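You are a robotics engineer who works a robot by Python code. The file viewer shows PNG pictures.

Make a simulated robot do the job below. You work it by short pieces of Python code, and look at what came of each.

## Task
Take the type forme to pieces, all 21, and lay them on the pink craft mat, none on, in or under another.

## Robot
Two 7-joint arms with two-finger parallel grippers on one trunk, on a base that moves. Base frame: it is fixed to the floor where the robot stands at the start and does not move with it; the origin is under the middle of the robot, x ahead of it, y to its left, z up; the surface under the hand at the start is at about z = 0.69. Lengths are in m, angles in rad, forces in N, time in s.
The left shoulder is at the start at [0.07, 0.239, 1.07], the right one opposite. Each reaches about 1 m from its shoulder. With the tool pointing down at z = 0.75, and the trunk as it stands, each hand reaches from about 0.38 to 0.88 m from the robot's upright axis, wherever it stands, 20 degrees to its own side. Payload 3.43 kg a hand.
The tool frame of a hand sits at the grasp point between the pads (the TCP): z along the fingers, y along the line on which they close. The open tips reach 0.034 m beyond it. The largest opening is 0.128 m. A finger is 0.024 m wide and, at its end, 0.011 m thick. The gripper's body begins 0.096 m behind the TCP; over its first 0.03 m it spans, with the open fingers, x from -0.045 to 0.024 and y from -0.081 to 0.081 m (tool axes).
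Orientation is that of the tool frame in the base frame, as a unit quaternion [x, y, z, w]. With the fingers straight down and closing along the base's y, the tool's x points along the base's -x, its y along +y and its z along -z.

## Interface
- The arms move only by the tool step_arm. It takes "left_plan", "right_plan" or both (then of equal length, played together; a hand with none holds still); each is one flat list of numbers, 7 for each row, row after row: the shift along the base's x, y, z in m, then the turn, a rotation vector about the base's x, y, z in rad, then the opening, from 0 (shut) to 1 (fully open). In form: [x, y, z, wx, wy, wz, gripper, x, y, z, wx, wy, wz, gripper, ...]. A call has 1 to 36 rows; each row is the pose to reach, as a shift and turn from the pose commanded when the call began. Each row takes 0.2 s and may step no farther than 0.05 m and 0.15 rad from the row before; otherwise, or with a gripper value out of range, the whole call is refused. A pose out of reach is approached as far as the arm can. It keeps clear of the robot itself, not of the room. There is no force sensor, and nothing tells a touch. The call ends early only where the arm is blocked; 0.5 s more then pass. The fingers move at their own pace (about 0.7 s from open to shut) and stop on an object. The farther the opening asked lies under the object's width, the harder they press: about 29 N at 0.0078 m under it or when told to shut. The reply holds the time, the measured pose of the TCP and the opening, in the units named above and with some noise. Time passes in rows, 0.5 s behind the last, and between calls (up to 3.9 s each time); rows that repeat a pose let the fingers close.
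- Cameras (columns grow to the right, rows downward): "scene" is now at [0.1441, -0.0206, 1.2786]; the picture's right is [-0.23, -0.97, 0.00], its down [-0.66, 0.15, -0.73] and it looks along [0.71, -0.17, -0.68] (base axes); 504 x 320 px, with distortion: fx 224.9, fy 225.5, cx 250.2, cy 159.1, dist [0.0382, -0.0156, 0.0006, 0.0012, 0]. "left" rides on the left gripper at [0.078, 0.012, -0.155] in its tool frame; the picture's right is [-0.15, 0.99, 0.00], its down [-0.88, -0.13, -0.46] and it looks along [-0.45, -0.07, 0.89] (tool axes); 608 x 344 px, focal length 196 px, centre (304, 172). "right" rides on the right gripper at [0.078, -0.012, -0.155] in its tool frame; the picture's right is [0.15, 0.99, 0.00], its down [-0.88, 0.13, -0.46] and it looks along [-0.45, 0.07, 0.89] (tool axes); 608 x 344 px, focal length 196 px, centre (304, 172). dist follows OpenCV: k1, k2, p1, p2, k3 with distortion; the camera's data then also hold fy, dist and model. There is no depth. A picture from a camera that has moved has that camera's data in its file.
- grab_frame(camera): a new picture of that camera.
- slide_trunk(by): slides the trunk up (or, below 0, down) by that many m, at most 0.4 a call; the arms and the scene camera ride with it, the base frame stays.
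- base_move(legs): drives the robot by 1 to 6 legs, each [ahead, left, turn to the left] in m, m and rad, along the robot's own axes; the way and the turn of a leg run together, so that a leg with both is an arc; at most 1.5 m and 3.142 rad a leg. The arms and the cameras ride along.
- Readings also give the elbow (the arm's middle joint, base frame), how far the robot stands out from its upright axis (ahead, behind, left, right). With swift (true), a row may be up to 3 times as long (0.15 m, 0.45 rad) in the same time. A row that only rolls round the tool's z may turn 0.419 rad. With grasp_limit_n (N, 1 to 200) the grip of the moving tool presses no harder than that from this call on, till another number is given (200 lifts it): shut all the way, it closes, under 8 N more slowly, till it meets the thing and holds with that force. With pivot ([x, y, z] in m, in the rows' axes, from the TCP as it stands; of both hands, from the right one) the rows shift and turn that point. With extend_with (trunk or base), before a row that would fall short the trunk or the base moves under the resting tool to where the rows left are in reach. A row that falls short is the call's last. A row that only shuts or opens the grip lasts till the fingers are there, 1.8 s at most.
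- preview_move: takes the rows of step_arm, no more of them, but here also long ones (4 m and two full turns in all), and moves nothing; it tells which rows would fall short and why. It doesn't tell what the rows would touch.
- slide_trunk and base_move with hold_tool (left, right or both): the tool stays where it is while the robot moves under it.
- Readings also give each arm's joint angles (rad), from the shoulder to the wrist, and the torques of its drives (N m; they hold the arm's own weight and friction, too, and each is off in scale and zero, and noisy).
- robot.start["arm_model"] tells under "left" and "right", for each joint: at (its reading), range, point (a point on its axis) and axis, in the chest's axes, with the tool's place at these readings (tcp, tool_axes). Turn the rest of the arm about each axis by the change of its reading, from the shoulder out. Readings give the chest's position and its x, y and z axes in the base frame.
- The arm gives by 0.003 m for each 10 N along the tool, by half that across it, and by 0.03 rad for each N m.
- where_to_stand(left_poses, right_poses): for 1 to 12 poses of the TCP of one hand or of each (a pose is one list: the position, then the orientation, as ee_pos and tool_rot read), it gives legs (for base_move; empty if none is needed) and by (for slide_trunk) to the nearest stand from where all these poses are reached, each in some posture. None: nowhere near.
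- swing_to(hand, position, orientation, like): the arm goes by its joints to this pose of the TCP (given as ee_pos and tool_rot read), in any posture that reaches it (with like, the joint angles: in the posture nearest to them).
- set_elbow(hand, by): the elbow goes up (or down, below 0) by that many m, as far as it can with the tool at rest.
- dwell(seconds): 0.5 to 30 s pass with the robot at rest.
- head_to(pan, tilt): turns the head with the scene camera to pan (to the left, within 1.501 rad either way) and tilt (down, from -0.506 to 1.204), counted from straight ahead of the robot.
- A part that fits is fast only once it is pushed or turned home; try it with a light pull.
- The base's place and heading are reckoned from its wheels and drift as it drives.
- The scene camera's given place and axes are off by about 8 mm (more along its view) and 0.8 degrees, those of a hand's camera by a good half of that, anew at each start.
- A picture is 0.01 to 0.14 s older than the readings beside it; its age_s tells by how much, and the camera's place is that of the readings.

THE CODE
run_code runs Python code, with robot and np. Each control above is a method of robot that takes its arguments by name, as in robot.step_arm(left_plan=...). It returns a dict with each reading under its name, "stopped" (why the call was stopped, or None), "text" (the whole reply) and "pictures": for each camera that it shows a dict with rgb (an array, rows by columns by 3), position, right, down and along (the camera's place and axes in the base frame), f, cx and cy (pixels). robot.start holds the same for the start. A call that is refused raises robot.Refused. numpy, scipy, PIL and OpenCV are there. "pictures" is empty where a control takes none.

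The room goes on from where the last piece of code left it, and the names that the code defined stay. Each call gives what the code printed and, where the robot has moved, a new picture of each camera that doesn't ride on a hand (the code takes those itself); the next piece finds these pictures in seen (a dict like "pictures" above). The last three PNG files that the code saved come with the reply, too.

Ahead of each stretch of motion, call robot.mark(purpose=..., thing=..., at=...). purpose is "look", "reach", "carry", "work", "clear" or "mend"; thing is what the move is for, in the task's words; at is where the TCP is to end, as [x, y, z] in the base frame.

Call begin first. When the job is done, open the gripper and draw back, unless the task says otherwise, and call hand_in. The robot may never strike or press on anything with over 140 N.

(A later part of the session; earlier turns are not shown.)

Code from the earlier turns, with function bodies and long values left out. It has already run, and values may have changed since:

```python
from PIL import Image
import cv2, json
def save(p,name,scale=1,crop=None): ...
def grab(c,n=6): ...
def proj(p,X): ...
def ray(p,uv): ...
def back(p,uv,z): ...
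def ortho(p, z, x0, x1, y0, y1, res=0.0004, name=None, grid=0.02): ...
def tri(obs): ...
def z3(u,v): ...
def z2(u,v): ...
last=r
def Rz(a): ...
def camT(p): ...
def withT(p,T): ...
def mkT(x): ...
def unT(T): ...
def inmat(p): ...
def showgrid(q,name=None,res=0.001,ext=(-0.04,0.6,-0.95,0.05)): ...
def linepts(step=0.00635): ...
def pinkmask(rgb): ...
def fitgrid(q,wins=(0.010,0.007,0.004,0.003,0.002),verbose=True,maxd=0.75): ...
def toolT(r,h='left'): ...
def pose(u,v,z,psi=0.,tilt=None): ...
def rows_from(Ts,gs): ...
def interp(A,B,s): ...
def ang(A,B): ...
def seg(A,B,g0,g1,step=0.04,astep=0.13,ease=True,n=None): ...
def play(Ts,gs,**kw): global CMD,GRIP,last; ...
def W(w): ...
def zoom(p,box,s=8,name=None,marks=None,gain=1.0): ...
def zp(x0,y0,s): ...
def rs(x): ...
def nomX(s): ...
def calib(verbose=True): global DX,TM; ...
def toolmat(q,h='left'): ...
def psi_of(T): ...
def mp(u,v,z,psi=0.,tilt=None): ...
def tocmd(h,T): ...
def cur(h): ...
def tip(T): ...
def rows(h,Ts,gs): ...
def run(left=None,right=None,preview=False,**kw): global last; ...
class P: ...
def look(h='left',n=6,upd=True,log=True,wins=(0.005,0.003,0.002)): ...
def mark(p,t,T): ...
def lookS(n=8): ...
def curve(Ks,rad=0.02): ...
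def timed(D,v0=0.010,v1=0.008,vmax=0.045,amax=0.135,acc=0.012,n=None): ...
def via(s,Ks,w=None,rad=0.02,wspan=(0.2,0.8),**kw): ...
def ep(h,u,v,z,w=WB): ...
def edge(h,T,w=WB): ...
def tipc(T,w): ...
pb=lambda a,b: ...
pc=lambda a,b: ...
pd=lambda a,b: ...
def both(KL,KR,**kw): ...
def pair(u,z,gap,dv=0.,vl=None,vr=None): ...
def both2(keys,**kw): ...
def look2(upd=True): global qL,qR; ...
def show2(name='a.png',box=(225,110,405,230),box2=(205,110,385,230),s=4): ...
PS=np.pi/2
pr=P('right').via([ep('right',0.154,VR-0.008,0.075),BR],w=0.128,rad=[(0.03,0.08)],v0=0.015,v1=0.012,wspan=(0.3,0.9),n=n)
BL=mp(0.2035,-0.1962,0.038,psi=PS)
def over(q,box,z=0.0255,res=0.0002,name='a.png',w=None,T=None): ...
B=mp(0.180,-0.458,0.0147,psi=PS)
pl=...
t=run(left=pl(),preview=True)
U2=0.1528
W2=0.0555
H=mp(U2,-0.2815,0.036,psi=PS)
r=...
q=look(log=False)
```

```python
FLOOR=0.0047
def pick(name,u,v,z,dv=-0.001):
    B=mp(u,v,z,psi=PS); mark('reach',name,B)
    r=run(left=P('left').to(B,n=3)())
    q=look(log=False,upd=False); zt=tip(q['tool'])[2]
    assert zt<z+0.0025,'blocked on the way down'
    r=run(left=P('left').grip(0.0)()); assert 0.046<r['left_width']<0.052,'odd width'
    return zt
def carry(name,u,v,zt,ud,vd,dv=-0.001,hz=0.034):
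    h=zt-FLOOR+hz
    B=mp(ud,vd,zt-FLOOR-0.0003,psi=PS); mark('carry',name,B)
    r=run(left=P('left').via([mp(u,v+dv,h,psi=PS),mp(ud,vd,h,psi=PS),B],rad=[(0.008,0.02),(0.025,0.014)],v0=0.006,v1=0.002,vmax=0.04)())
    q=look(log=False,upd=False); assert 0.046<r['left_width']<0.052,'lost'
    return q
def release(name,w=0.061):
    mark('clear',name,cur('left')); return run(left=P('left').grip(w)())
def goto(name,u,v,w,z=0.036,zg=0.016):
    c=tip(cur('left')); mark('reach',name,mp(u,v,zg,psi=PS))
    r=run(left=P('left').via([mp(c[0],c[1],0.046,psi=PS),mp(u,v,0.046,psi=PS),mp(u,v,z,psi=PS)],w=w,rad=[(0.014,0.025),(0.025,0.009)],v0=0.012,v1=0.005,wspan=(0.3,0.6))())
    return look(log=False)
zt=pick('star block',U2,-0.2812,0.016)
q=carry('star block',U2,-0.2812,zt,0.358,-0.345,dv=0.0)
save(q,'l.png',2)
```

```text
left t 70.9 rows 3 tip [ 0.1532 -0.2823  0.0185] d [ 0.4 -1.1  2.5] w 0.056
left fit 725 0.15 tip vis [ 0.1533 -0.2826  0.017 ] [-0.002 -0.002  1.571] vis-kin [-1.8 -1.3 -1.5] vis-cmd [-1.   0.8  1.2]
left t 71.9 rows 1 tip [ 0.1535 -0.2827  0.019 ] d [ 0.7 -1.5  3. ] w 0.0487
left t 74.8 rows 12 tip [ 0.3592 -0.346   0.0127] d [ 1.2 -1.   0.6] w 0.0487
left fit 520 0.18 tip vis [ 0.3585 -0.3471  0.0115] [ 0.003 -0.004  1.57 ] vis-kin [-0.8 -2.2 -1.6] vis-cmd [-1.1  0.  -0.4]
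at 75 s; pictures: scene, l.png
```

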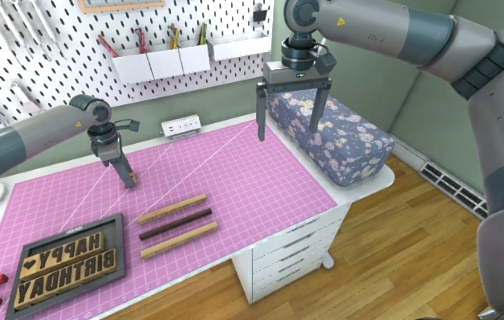

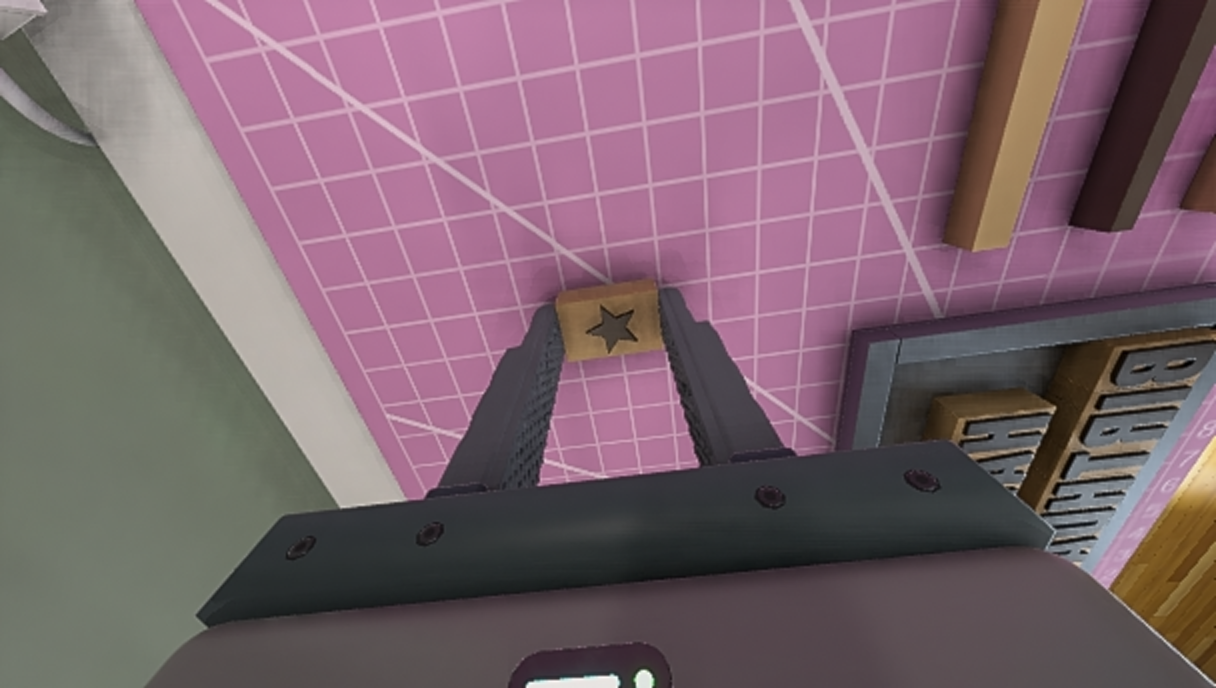

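```python
release('star block',W2)
q=goto('letter H of HAPPY',U2,-0.2530,W2)
over(q,(0.05,0.24,-0.32,-0.12),z=0.026,res=0.00025);
```

```text
left t 75.3 rows 1 tip [ 0.3592 -0.3456  0.0126] d [ 1.2 -0.6  0.5] w 0.056
left t 77.8 rows 10 tip [ 0.1533 -0.2525  0.0364] d [0.5 0.5 0.4] w 0.056
left fit 731 0.16 tip vis [ 0.1529 -0.2534  0.0358] [ 0.002 -0.003  1.572] vis-kin [-0.5 -1.6 -1.6] vis-cmd [-1.4  1.7 -0. ]
at 78 s; pictures: scene, a.png
```

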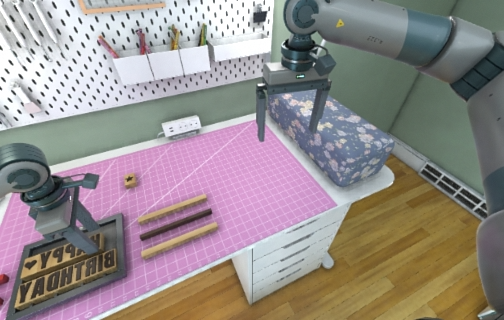

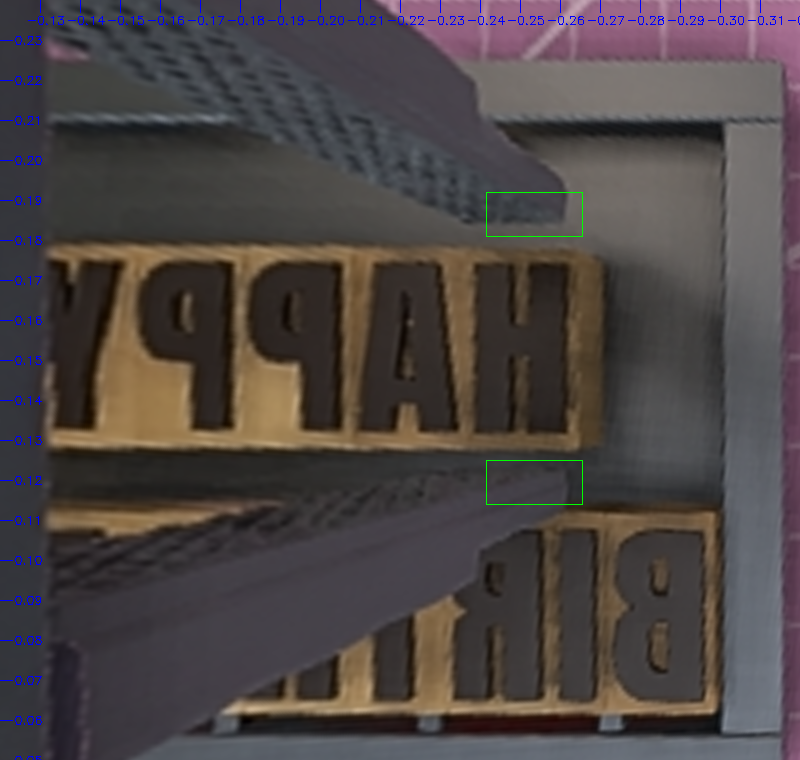

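```python
U2=0.1531
def cycle(name,v,vd,nxt,vn,u=None,z=0.016,ud=0.358,un=None,wn=None,dv=-0.0025,wrel=None):
    u=U2 if u is None else u
    zt=pick(name,u,v,z)
    q=carry(name,u,v,zt,ud,vd,dv=dv)
    release(name,W2 if wrel is None else wrel)
    if nxt: 
        q=goto(nxt,u if un is None else un,vn,W2 if wn is None else wn)
    return q
q=cycle('letter H of HAPPY',-0.2530,-0.302,'letter A of HAPPY',-0.2242)
a=over(q,(0.05,0.24,-0.29,-0.12),z=0.026,res=0.00025,name=None)
q=cycle('letter A of HAPPY',-0.2242,-0.260,'first P of HAPPY',-0.1967)
b=over(q,(0.05,0.24,-0.26,-0.09),z=0.026,res=0.00025,name=None)
Image.fromarray(np.hstack([a,b])).save('a.png')
```

```text
left t 78.8 rows 3 tip [ 0.1537 -0.252   0.0185] d [0.6 1.  2.5] w 0.056
left fit 663 0.15 tip vis [ 0.1523 -0.2529  0.0171] [ 0.005 -0.002  1.571] vis-kin [-1.  -0.4 -2.5] vis-cmd [-2.2  1.9  1.1]
left t 79.9 rows 1 tip [ 0.1536 -0.2526  0.0186] d [0.5 0.4 2.6] w 0.0492
left t 82.6 rows 12 tip [ 0.3592 -0.3003  0.015 ] d [1.2 1.7 2.9] w 0.0492
left fit 464 0.18 tip vis [ 0.3581 -0.3017  0.0138] [0.004 0.005 1.57 ] vis-kin [-0.9 -1.1 -1. ] vis-cmd [-1.3  2.   1.7]
left t 83.3 rows 1 tip [ 0.3589 -0.3006  0.0147] d [0.9 1.4 2.6] w 0.0561
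left t 86.0 rows 10 tip [ 0.1534 -0.2241  0.0374] d [0.3 0.1 1.4] w 0.0561
left fit 664 0.12 tip vis [ 0.1527 -0.2237  0.0359] [1.00e-03 4.00e-03 1.57e+00] vis-kin [-1.4 -0.4 -2.4] vis-cmd [-1.8  2.3 -0.2]
left t 87.0 rows 3 tip [ 0.1538 -0.2239  0.0177] d [0.7 0.3 1.7] w 0.0561
left fit 594 0.13 tip vis [ 0.153  -0.2246  0.0177] [0.003 0.004 1.57 ] vis-kin [-1.1 -1.3 -1.6] vis-cmd [-1.9  1.9  1.5]
left t 88.7 rows 1 tip [ 0.1542 -0.2242  0.0177] d [1.1 0.  1.7] w 0.0488
left t 91.5 rows 12 tip [ 0.3604 -0.2609  0.0166] d [ 2.4 -0.9  3.9] w 0.0488
left fit 431 0.14 tip vis [ 0.3598 -0.2612  0.0146] [-1.00e-03 -5.00e-03  1.57e+00] vis-kin [-1.  -1.1 -0.9] vis-cmd [-0.1  1.1  1.8]
left t 92.2 rows 1 tip [ 0.3601 -0.261   0.0134] d [ 2.1 -1.   0.7] w 0.056
left t 94.7 rows 10 tip [ 0.1555 -0.1976  0.0372] d [ 2.4 -0.9  1.2] w 0.056
left fit 599 0.12 tip vis [ 0.1538 -0.1977  0.036 ] [-0.00e+00 -1.00e-03  1.57e+00] vis-kin [-2.  -0.1 -1.5] vis-cmd [-1.2  1.3 -0.2]
at 95 s; pictures: scene, a.png
```

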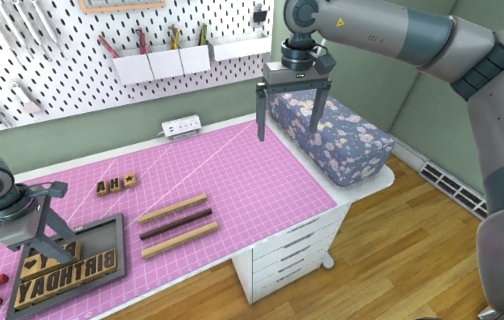

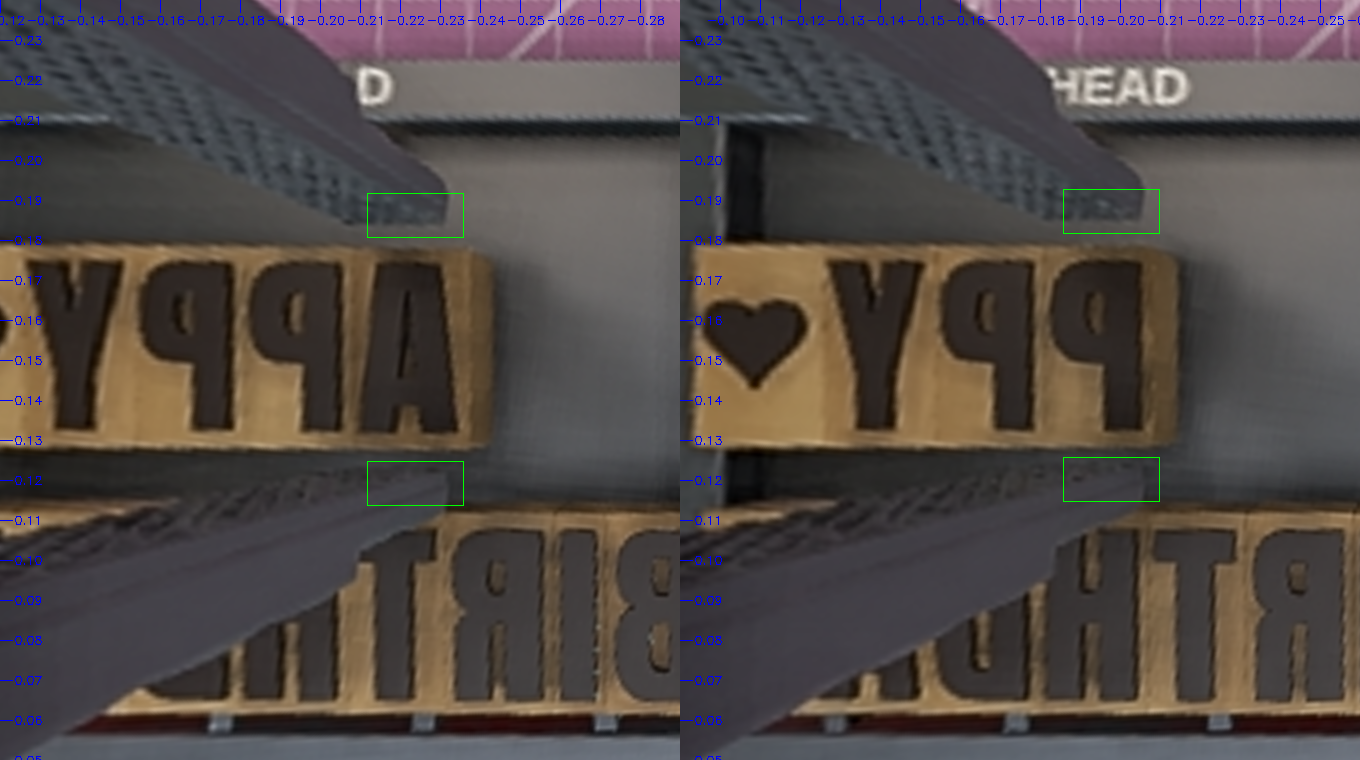

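```python
q=cycle('first P of HAPPY',-0.1967,-0.218,'second P of HAPPY',-0.1694)
a=over(q,(0.05,0.24,-0.24,-0.07),z=0.026,res=0.00025,name=None)
q=cycle('second P of HAPPY',-0.1694,-0.176,'letter Y of HAPPY',-0.1413)
b=over(q,(0.05,0.24,-0.24,-0.07),z=0.026,res=0.00025,name=None)
Image.fromarray(np.hstack([a,b])).save('a.png')
```

```text
left t 95.8 rows 3 tip [ 0.1531 -0.1959  0.0181] d [-0.   0.8  2.1] w 0.056
left fit 537 0.12 tip vis [ 0.1524 -0.1962  0.0158] [1.00e-03 1.00e-03 1.57e+00] vis-kin [-1.8 -0.8 -2.5] vis-cmd [-1.8  1.7 -0.4]
left t 96.7 rows 1 tip [ 0.1531 -0.1959  0.0182] d [-0.   0.8  2.2] w 0.0489
left t 99.4 rows 11 tip [ 0.3577 -0.2171  0.0117] d [-0.3  0.9  0.9] w 0.0489
left fit 380 0.13 tip vis [ 0.3576 -0.2181  0.01  ] [0.002 0.002 1.568] vis-kin [-1.6 -1.7 -2.7] vis-cmd [-1.5  1.2 -1. ]
left t 100.4 rows 1 tip [ 0.3578 -0.2178  0.0125] d [-0.2  0.2  1.7] w 0.0558
left t 102.8 rows 10 tip [ 0.1536 -0.1702  0.0374] d [ 0.5 -0.8  1.4] w 0.0558
left fit 603 0.12 tip vis [ 0.1533 -0.171   0.0377] [-1.00e-03 -1.00e-03  1.57e+00] vis-kin [-1.4 -0.2 -0.5] vis-cmd [-1.  -0.3  1.5]
left t 103.8 rows 3 tip [ 0.153  -0.1682  0.0159] d [-0.1  1.2 -0.1] w 0.0558
left fit 536 0.12 tip vis [ 0.1522 -0.1684  0.0144] [1.00e-03 1.00e-03 1.57e+00] vis-kin [-1.9 -0.7 -0.7] vis-cmd [-1.8  0.6 -0.1]
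left t 104.6 rows 1 tip [ 0.1527 -0.1681  0.0158] d [-0.4  1.3 -0.2] w 0.049
left t 107.2 rows 11 tip [ 0.3581 -0.1749  0.0094] d [ 0.1  1.1 -0.1] w 0.049
left fit 397 0.12 tip vis [ 0.3574 -0.1749  0.0087] [0.003 0.003 1.568] vis-kin [-1.9 -0.8 -1.9] vis-cmd [-1.6  0.8  0.7]
left t 107.7 rows 1 tip [ 0.3582 -0.1744  0.009 ] d [ 0.2  1.6 -0.5] w 0.0557
left t 110.1 rows 10 tip [ 0.1542 -0.1385  0.0374] d [1.1 2.8 1.4] w 0.0557
left fit 634 0.12 tip vis [ 0.153  -0.1383  0.0356] [1.000e-03 2.000e-03 1.569e+00] vis-kin [-1.7  0.1 -1.4] vis-cmd [-1.1  2.7  1.1]
at 110 s; pictures: scene, a.png
```

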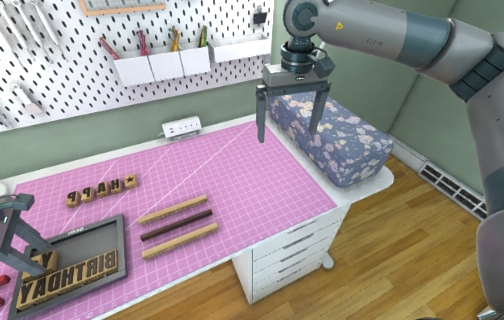

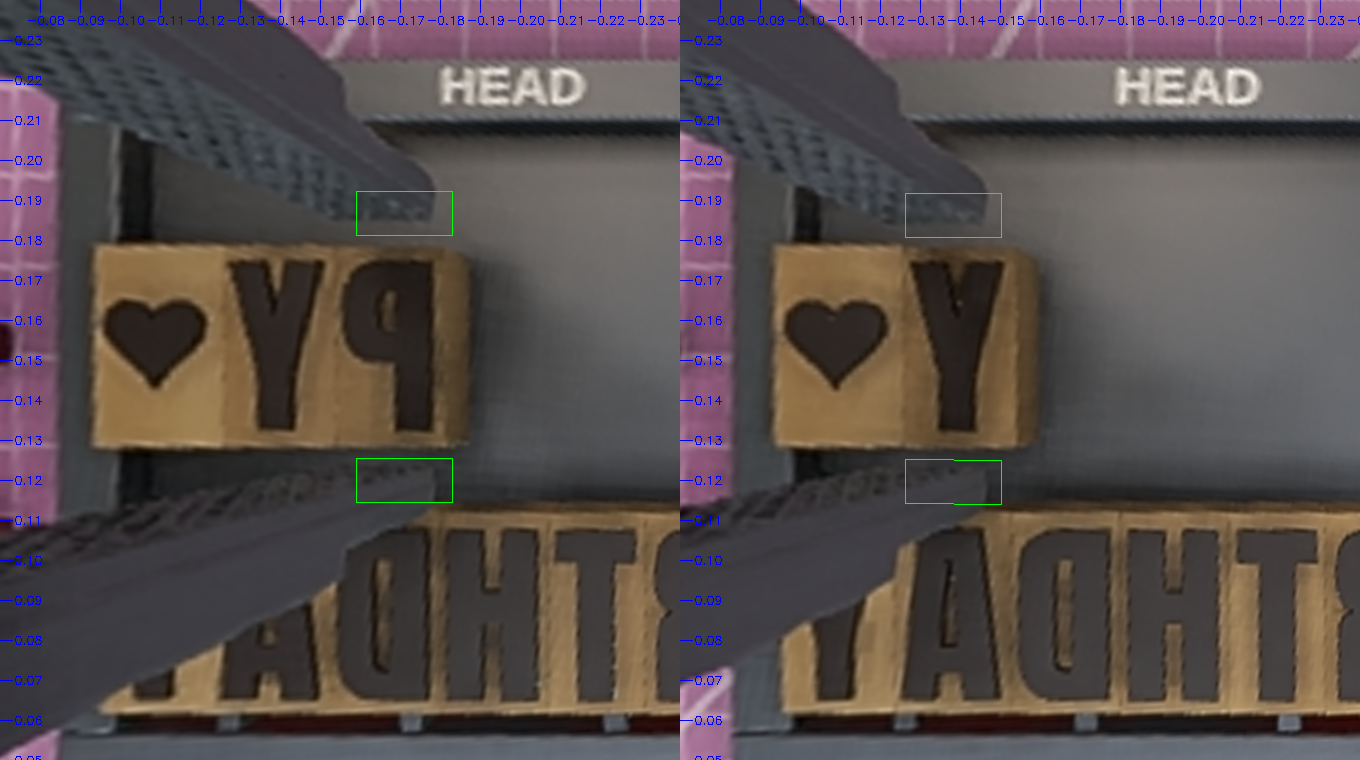

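```python
FLOOR=0.0052
q=cycle('letter Y of HAPPY',-0.1418,-0.134,'heart block',-0.1108)
a=over(q,(0.04,0.24,-0.24,-0.07),z=0.026,res=0.00025,name=None)
U1=0.0868; W1=0.059
q=cycle('heart block',-0.1108,-0.089,'letter Y of BIRTHDAY',-0.1085,un=U1,wn=W1,wrel=W1)
b=over(q,(0.04,0.24,-0.31,-0.07),z=0.026,res=0.00025,name=None)
Image.fromarray(np.hstack([a,b])).save('a.png')
```

```text
left t 111.0 rows 3 tip [ 0.1531 -0.1425  0.0154] d [-0.  -0.7 -0.6] w 0.0557
left fit 544 0.14 tip vis [ 0.1522 -0.1422  0.0157] [0.004 0.005 1.569] vis-kin [-1.9 -0.5 -0.7] vis-cmd [-2.   2.3  0.8]
left t 112.2 rows 1 tip [ 0.1533 -0.1428  0.0153] d [ 0.2 -1.  -0.7] w 0.0488
left t 114.9 rows 11 tip [ 0.3584 -0.1356  0.0104] d [ 0.4 -1.6  0.1] w 0.0488
left fit 428 0.11 tip vis [ 0.3581 -0.1355  0.0092] [0.003 0.    1.573] vis-kin [-2.1 -0.7 -1.6] vis-cmd [-1.   1.2  0.1]
left t 115.5 rows 1 tip [ 0.3584 -0.1348  0.0111] d [ 0.4 -0.8  0.8] w 0.0559
left t 118.0 rows 10 tip [ 0.1526 -0.1121  0.0369] d [-0.5 -1.3  0.9] w 0.0559
left fit 573 0.12 tip vis [ 0.1527 -0.1116  0.0355] [2.000e-03 1.000e-03 1.575e+00] vis-kin [-0.3  0.3 -2. ] vis-cmd [-1.4  1.9  0.6]
left t 119.2 rows 3 tip [ 0.1533 -0.1119  0.0173] d [ 0.2 -1.1  1.3] w 0.0559
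left fit 533 0.12 tip vis [ 0.153  -0.1116  0.0157] [0.004 0.003 1.575] vis-kin [-1.4  0.7 -0.9] vis-cmd [-1.5  1.1  0.3]
left t 120.0 rows 1 tip [ 0.1534 -0.1119  0.017 ] d [ 0.3 -1.1  1. ] w 0.049
left t 122.7 rows 11 tip [ 0.3594 -0.0893  0.0119] d [ 1.4 -0.3  1.6] w 0.049
left fit 446 0.1 tip vis [ 0.3582 -0.0887  0.0095] [-4.000e-03  1.000e-03  1.573e+00] vis-kin [-1.4  0.1 -1.3] vis-cmd [-1.3  2.3 -0.1]
left t 123.3 rows 1 tip [ 0.3582 -0.0895  0.0108] d [ 0.2 -0.5  0.5] w 0.0589
left t 126.0 rows 11 tip [ 0.0873 -0.1093  0.0358] d [ 0.5 -0.8 -0.2] w 0.0589
left fit 487 0.11 tip vis [ 0.0863 -0.1086  0.0348] [-0.002  0.002  1.575] vis-kin [-1.6 -0.2 -2. ] vis-cmd [-2.   1.8 -0.6]
at 126 s; pictures: scene, a.png
```

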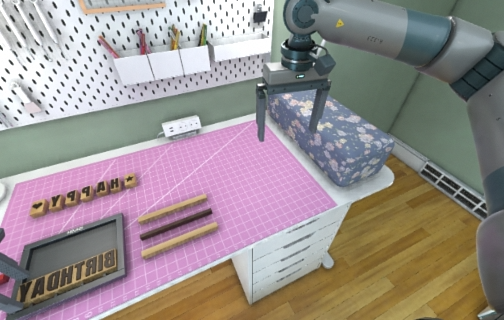

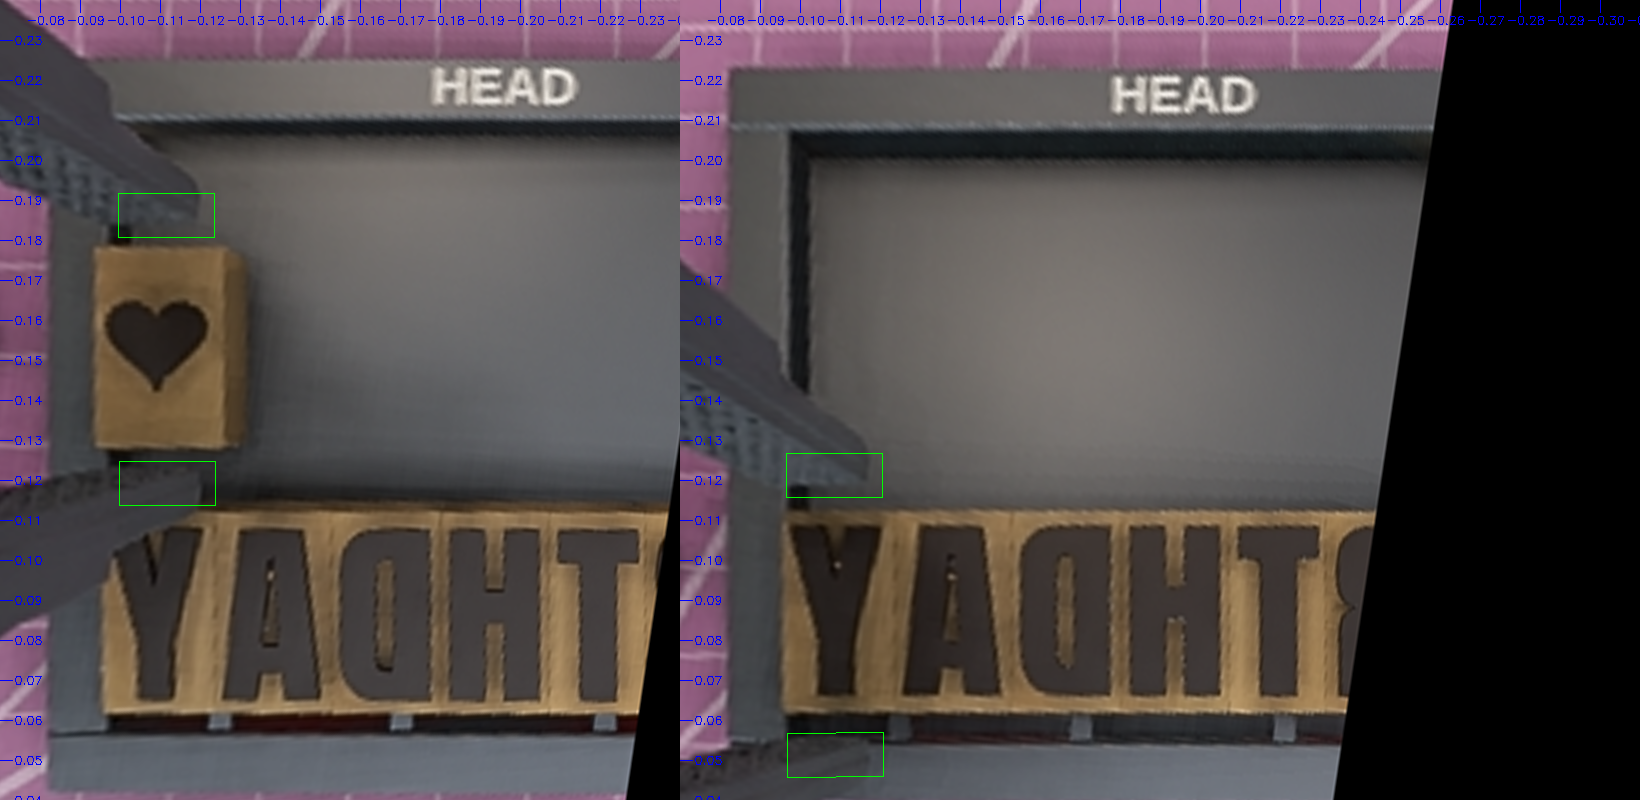

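```python
U1=0.0876
def cyc1(name,v,vd,nxt,vn,dv=0.002):
    return cycle(name,v,vd,nxt,vn,u=U1,z=0.0192,ud=0.277,wn=W1,wrel=W1,dv=dv)
q=cyc1('letter Y of BIRTHDAY',-0.1080,-0.068,'letter A of BIRTHDAY',-0.1368,dv=0.0005)
a=over(q,(0.04,0.15,-0.28,-0.08),z=0.026,res=0.00025,name=None)
q=cyc1('letter A of BIRTHDAY',-0.1368,-0.110,'letter D of BIRTHDAY',-0.1645)
b=over(q,(0.04,0.15,-0.28,-0.08),z=0.026,res=0.00025,name=None)
Image.fromarray(np.vstack([a,b])).save('a.png')
```

```text
left t 127.0 rows 3 tip [ 0.0881 -0.1076  0.0201] d [0.5 0.4 0.9] w 0.0589
left fit 450 0.1 tip vis [ 0.0868 -0.1077  0.0199] [ 0.004 -0.004  1.565] vis-kin [-1.3 -0.2 -0.6] vis-cmd [-2.8  2.1  0.1]
left t 128.1 rows 1 tip [ 0.088  -0.1076  0.02  ] d [0.4 0.4 0.8] w 0.0488
left t 130.7 rows 11 tip [ 0.2772 -0.0667  0.0175] d [0.2 1.3 3. ] w 0.0488
left fit 452 0.1 tip vis [ 0.2769 -0.0669  0.0157] [ 0.002 -0.004  1.564] vis-kin [-1.5 -1.3 -2.8] vis-cmd [-2.1  2.9  0.7]
left t 131.3 rows 1 tip [ 0.277  -0.0668  0.0171] d [-0.   1.2  2.6] w 0.0591
left t 133.8 rows 10 tip [ 0.089  -0.1365  0.0384] d [1.4 0.3 2.4] w 0.0591
left fit 480 0.11 tip vis [ 0.0879 -0.1371  0.037 ] [ 0.004 -0.004  1.565] vis-kin [-1.8 -0.1 -0.7] vis-cmd [-1.6  1.5  0.4]
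left t 134.8 rows 3 tip [ 0.0888 -0.1368  0.02  ] d [1.2 0.  0.8] w 0.0591
left fit 407 0.11 tip vis [ 0.088  -0.137   0.0188] [-0.004 -0.002  1.573] vis-kin [-1.   0.9 -1.1] vis-cmd [-1.2  1.2  0.1]
left t 135.7 rows 1 tip [ 0.0883 -0.1375  0.0201] d [ 0.7 -0.7  0.9] w 0.0489
left t 138.5 rows 11 tip [ 0.2763 -0.1097  0.0146] d [-0.7  0.3  1.2] w 0.0489
left fit 458 0.11 tip vis [ 0.2767 -0.1102  0.013 ] [-0.002  0.002  1.571] vis-kin [-1.4  0.  -0.8] vis-cmd [-1.9  1.2  0.1]
left t 139.1 rows 1 tip [ 0.2764 -0.1098  0.0149] d [-0.6  0.2  1.5] w 0.0589
left t 141.5 rows 10 tip [ 0.0893 -0.1652  0.0373] d [ 1.7 -0.7  1.3] w 0.0589
left fit 414 0.12 tip vis [ 0.0888 -0.1653  0.0364] [-0.002  0.002  1.572] vis-kin [-2.   0.6 -0.5] vis-cmd [-0.5  0.7  0.8]
at 141 s; pictures: scene, a.png
```

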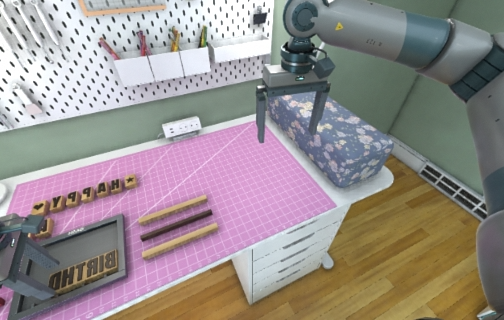

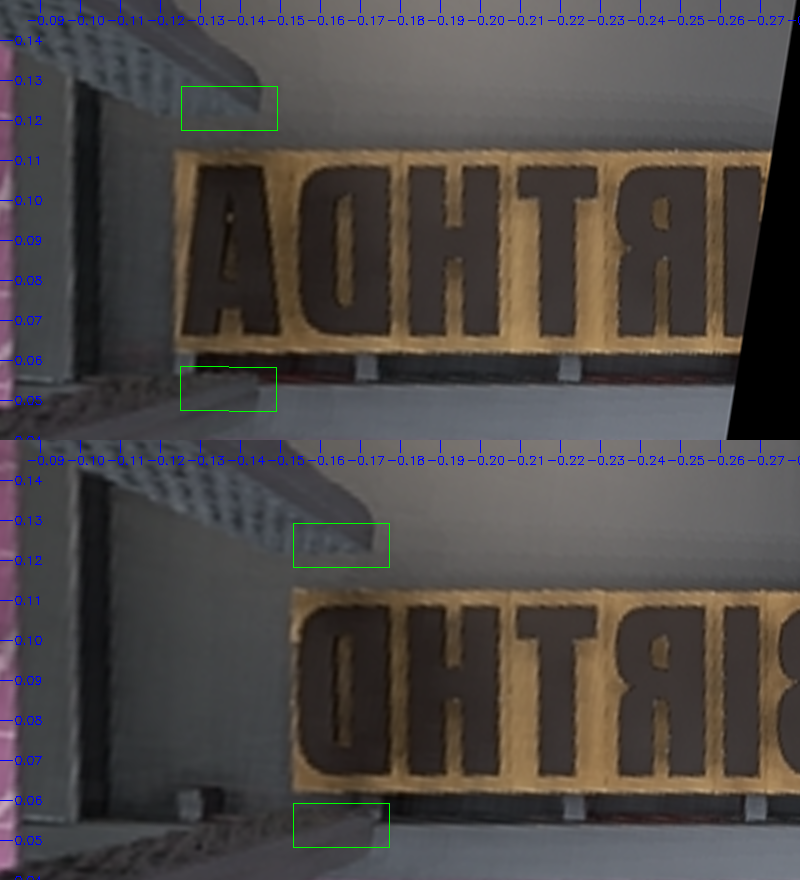

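```python
ims=[]
for args in [('letter D of BIRTHDAY',-0.1643,-0.152,'letter H of BIRTHDAY',-0.1915),('letter H of BIRTHDAY',-0.1915,-0.194,'letter T of BIRTHDAY',-0.2156),('letter T of BIRTHDAY',-0.2156,-0.233,'letter R of BIRTHDAY',-0.2425)]:
    q=cyc1(*args); ims.append(over(q,(0.04,0.14,-0.32,-0.12),z=0.026,res=0.00025,name=None))
Image.fromarray(np.vstack(ims)).save('a.png')
```

```text
left t 142.4 rows 3 tip [ 0.0865 -0.1629  0.019 ] d [-1.1  1.4 -0.2] w 0.0587
left fit 346 0.11 tip vis [ 0.0857 -0.1633  0.0179] [-0.     0.004  1.572] vis-kin [-0.9  0.1 -1.2] vis-cmd [-2.4  1.6 -0.4]
left t 143.4 rows 1 tip [ 0.087  -0.1632  0.0194] d [-0.6  1.1  0.2] w 0.0489
left t 146.1 rows 11 tip [ 0.2752 -0.15    0.0143] d [-1.8  2.   1.8] w 0.0489
left fit 409 0.13 tip vis [ 0.276  -0.1511  0.0132] [-5.00e-03  1.00e-03  1.57e+00] vis-kin [-0.7  0.7 -1.2] vis-cmd [-1.5  1.5  1.6]
left t 146.6 rows 1 tip [ 0.277  -0.1515  0.0134] d [-0.   0.5  0.9] w 0.0592
left t 149.2 rows 10 tip [ 0.0866 -0.1897  0.0373] d [-1.   1.8  1.3] w 0.0592
left fit 398 0.12 tip vis [ 0.0867 -0.1907  0.0365] [-4.000e-03  1.000e-03  1.571e+00] vis-kin [-1.4  1.5 -2.4] vis-cmd [-1.3  1.5  1.3]
left t 150.3 rows 3 tip [ 0.0882 -0.1922  0.0187] d [ 0.6 -0.7 -0.5] w 0.0592
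left fit 353 0.12 tip vis [ 0.0877 -0.192   0.018 ] [ 1.00e-03 -3.00e-03  1.57e+00] vis-kin [-1.3 -1.5 -1.1] vis-cmd [-1.2  1.   0.1]
left t 151.3 rows 1 tip [ 0.0878 -0.1922  0.0186] d [ 0.2 -0.7 -0.6] w 0.0488
left t 153.9 rows 11 tip [ 0.2777 -0.1934  0.0159] d [0.7 0.6 3.4] w 0.0488
left fit 392 0.13 tip vis [ 0.2776 -0.1935  0.0149] [ 1.00e-03 -0.00e+00  1.57e+00] vis-kin [-0.5 -0.8 -1.8] vis-cmd [-0.8  2.   3.7]
left t 154.6 rows 1 tip [ 0.2774 -0.1939  0.013 ] d [0.4 0.1 0.5] w 0.0586
left t 157.0 rows 10 tip [ 0.0895 -0.2159  0.0367] d [ 1.9 -0.3  0.7] w 0.0586
left fit 430 0.12 tip vis [ 0.088  -0.2153  0.036 ] [0.002 0.    1.57 ] vis-kin [-0.5 -0.4 -1.8] vis-cmd [-1.   1.8  1.4]
left t 158.1 rows 3 tip [ 0.0881 -0.2146  0.0218] d [0.5 1.  2.6] w 0.0586
left fit 391 0.12 tip vis [ 0.0874 -0.2159  0.0193] [0.003 0.002 1.57 ] vis-kin [-0.6 -1.2 -0.9] vis-cmd [-1.2  1.4  1.5]
left t 159.4 rows 1 tip [ 0.0879 -0.2144  0.0214] d [0.3 1.2 2.2] w 0.049
left t 162.0 rows 11 tip [ 0.2772 -0.2337  0.015 ] d [ 0.2 -0.7  1.2] w 0.049
left fit 419 0.16 tip vis [ 0.277  -0.2336  0.013 ] [ 1.000e-03 -4.000e-03  1.569e+00] vis-kin [-0.3 -0.9 -1.5] vis-cmd [-1.   1.2  0.6]
left t 162.5 rows 1 tip [ 0.2774 -0.2333  0.0119] d [ 0.4 -0.3 -1.9] w 0.0589
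left t 164.7 rows 9 tip [ 0.0886 -0.2436  0.0372] d [ 1.  -1.1  1.2] w 0.0589
left fit 460 0.13 tip vis [ 0.0881 -0.2444  0.0355] [ 0.    -0.004  1.571] vis-kin [-0.1 -1.  -2.4] vis-cmd [-0.5 -0.2  0.9]
at 165 s; pictures: scene, a.png
```

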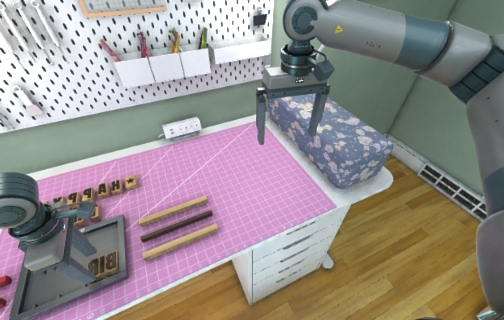

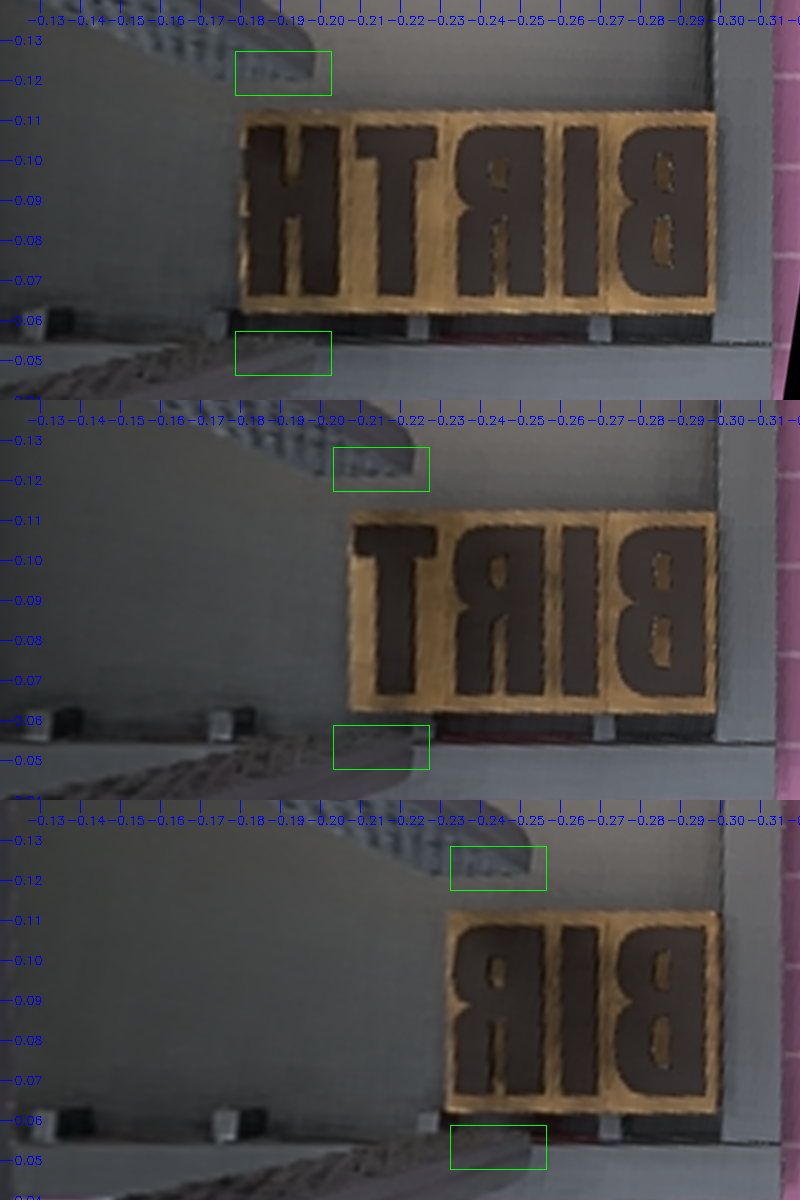

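```python
q=cyc1('letter R of BIRTHDAY',-0.2425,-0.276,'letter I of BIRTHDAY',-0.2560)
over(q,(0.04,0.14,-0.32,-0.2),z=0.026,res=0.00015);
```

```text
left t 165.7 rows 3 tip [ 0.0872 -0.2414  0.0207] d [-0.4  1.1  1.5] w 0.0589
left fit 409 0.13 tip vis [ 0.0869 -0.2416  0.0196] [ 1.00e-03 -1.00e-03  1.57e+00] vis-kin [-1.7 -1.3 -1.1] vis-cmd [-1.1  0.8  1.3]
left t 166.6 rows 1 tip [ 0.0866 -0.241   0.0198] d [-1.   1.5  0.6] w 0.0488
left t 169.2 rows 11 tip [ 0.2765 -0.2754  0.0138] d [-0.5  0.6 -0.4] w 0.0488
left fit 492 0.16 tip vis [ 0.2767 -0.2761  0.013 ] [ 2.000e-03 -1.000e-03  1.569e+00] vis-kin [-0.3 -1.  -2.5] vis-cmd [-0.8 -0.3 -0.2]
left t 169.8 rows 1 tip [ 0.276  -0.2731  0.0139] d [-1.   2.9 -0.3] w 0.059
left t 172.0 rows 9 tip [ 0.0885 -0.2555  0.0377] d [0.9 0.5 1.7] w 0.059
left fit 473 0.13 tip vis [ 0.0877 -0.2565  0.0372] [ 0.002 -0.     1.57 ] vis-kin [-0.5 -0.8 -0.8] vis-cmd [-0.4 -0.7  2.1]
at 172 s; pictures: scene, a.png
```

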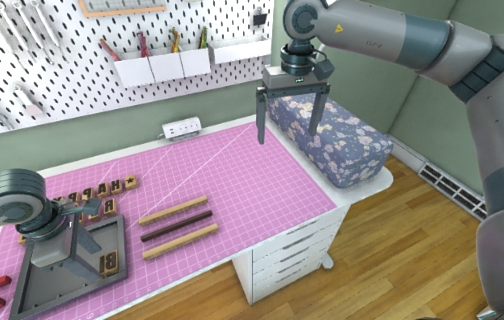

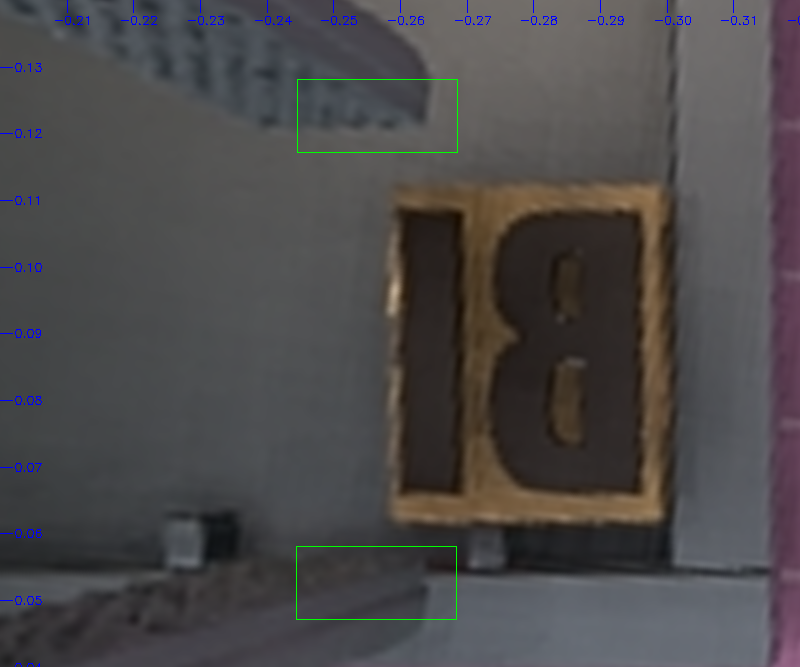

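```python
zt=pick('letter I of BIRTHDAY',U1,-0.2563,0.0198)
q=carry('letter I of BIRTHDAY',U1,-0.2563,zt,0.277,-0.3095,dv=0.002)
save(q,'l.png',2)
```

```text
left t 173.1 rows 3 tip [ 0.0872 -0.2544  0.0191] d [-0.4  1.9 -0.7] w 0.059
left fit 403 0.14 tip vis [ 0.0865 -0.2555  0.0181] [4.00e-03 1.00e-03 1.57e+00] vis-kin [-1.2 -1.  -1.9] vis-cmd [-1.5  0.1  0.3]
left t 174.0 rows 1 tip [ 0.0874 -0.2542  0.0191] d [-0.2  2.1 -0.7] w 0.0489
left t 176.5 rows 11 tip [ 0.2757 -0.3084  0.0132] d [-1.3  1.1  0.6] w 0.0489
left fit 547 0.15 tip vis [ 0.2769 -0.3092  0.0132] [-1.00e-03 -1.00e-03  1.57e+00] vis-kin [-0.5 -1.1  0.9] vis-cmd [-0.5 -0.3  2.7]
at 177 s; pictures: scene, l.png
```

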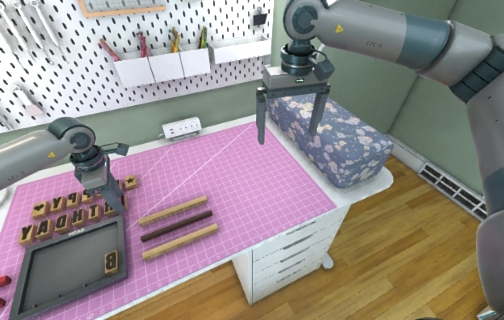

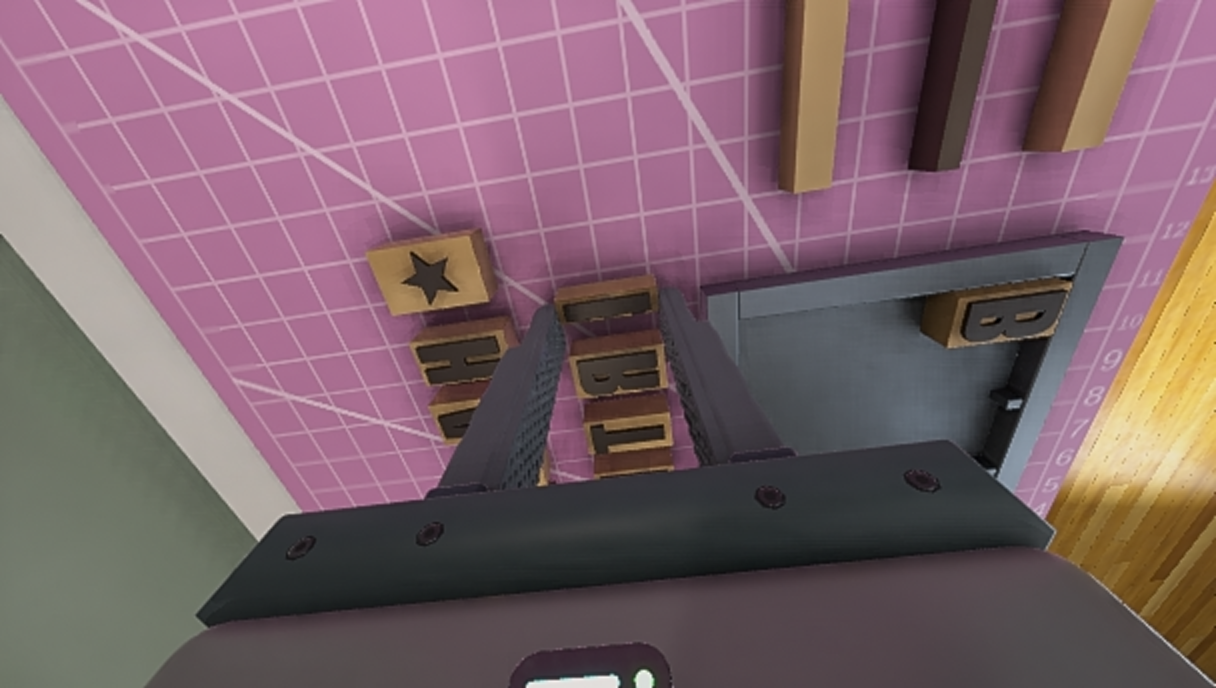

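```python
release('letter I of BIRTHDAY',W1)
q=goto('letter B of BIRTHDAY',U1,-0.2845,W1)
over(q,(0.04,0.14,-0.32,-0.2),z=0.026,res=0.00025)
zt=pick('letter B of BIRTHDAY',U1,-0.2845,0.0196)
q=carry('letter B of BIRTHDAY',U1,-0.2845,zt,0.277,-0.358,dv=0.003)
save(q,'l.png',2)
```

```text
left t 177.1 rows 1 tip [ 0.2755 -0.3081  0.0122] d [-1.5  1.4 -0.4] w 0.059
left t 179.5 rows 10 tip [ 0.0876 -0.2837  0.0355] d [-0.   0.8 -0.5] w 0.059
left fit 503 0.13 tip vis [ 0.0879 -0.2837  0.0363] [-1.000e-03 -2.000e-03  1.571e+00] vis-kin [-0.1 -0.4  0.1] vis-cmd [-0.1  0.1  2.4]
left t 180.4 rows 3 tip [ 0.0874 -0.2824  0.0204] d [-0.2  2.1  0.8] w 0.059
left fit 446 0.14 tip vis [ 0.0869 -0.2842  0.0196] [1.00e-03 1.00e-03 1.57e+00] vis-kin [-0.5 -2.5 -0.5] vis-cmd [-0.8  0.4  2.4]
left t 181.3 rows 1 tip [ 0.0879 -0.282   0.0203] d [0.3 2.5 0.7] w 0.0488
left t 184.1 rows 11 tip [ 0.2751 -0.3574  0.0138] d [-1.9  0.6 -0.4] w 0.0488
left fit 599 0.17 tip vis [ 0.2753 -0.3578  0.0123] [0.00e+00 1.00e-03 1.57e+00] vis-kin [-1.2 -2.1 -1.3] vis-cmd [-1.8  0.3  0.5]
at 184 s; pictures: scene, a.png, l.png
```

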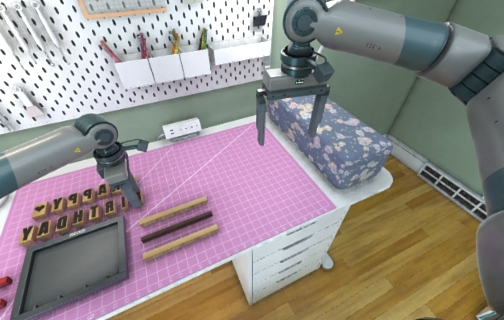

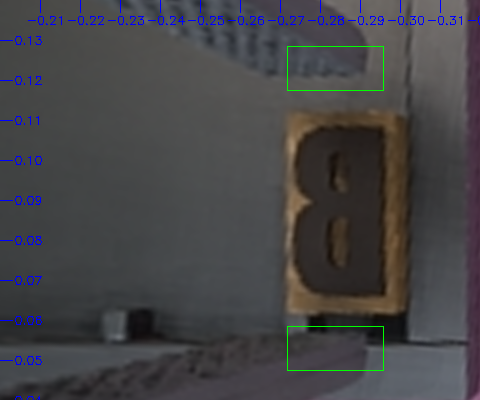

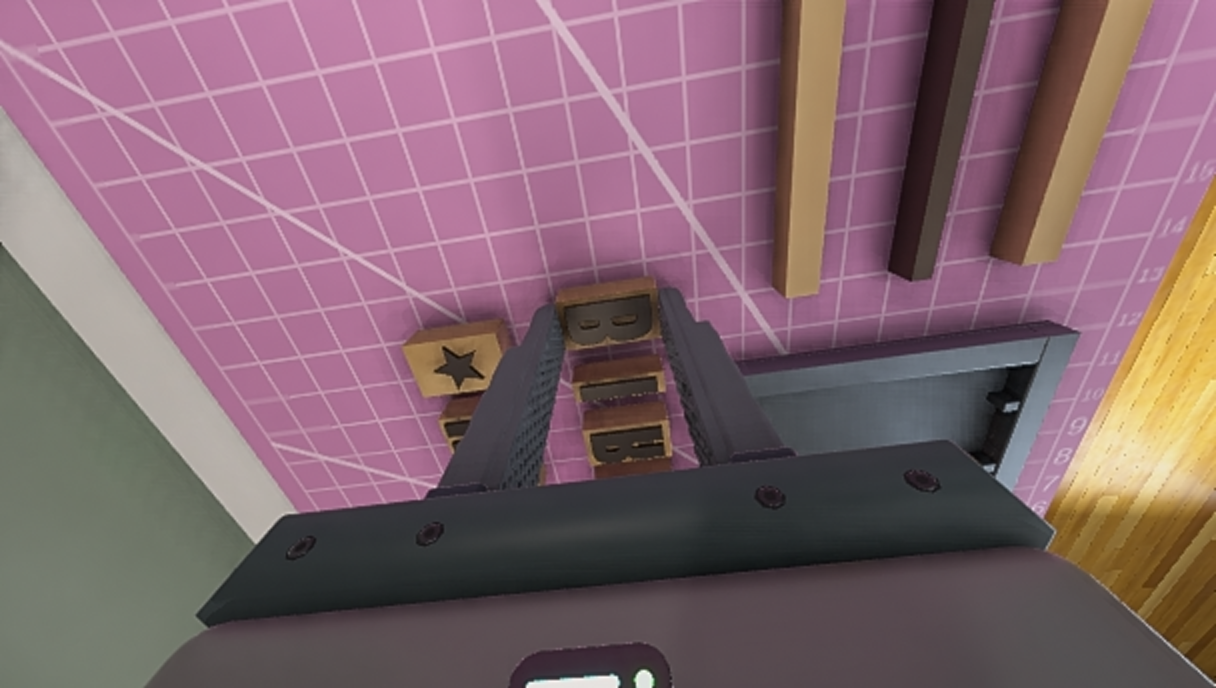

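```python
release('letter B of BIRTHDAY',W1)
c=tip(cur('left')); B=mp(0.17,-0.22,0.26,psi=PS)
mark('clear','type forme',B)
pl=P('left').via([mp(c[0],c[1],0.08,psi=PS),B],w=0.128,rad=[(0.035,0.08)],v0=0.012,v1=0.012,wspan=(0.35,0.95))
t=run(left=pl(),preview=True); assert 'every row' in t
r=run(left=pl())
q=look(log=False); ortho(q,0.015,-0.04,0.44,-0.62,0.04,res=0.0005,name='a.png',grid=0.05)
Qs=lookS(); ortho(Qs,0.015,-0.04,0.44,-0.62,0.04,res=0.0005,name='b.png',grid=0.05); save(Qs,'s.png',3)
```

```text
left t 184.6 rows 1 tip [ 0.275  -0.3571  0.0135] d [-2.   0.9 -0.7] w 0.0589
every row is in reach
left t 187.4 rows 11 tip [ 0.1673 -0.2182  0.2601] d [-2.7  1.8  0.1] w 0.1276
left fit 823 0.12 tip vis [ 0.1664 -0.2179  0.2598] [0.    0.002 1.569] vis-kin [-1.4  0.1 -0. ] vis-cmd [-3.6  2.2  2.1]
at 187 s; pictures: scene, a.png, b.png, s.png
```

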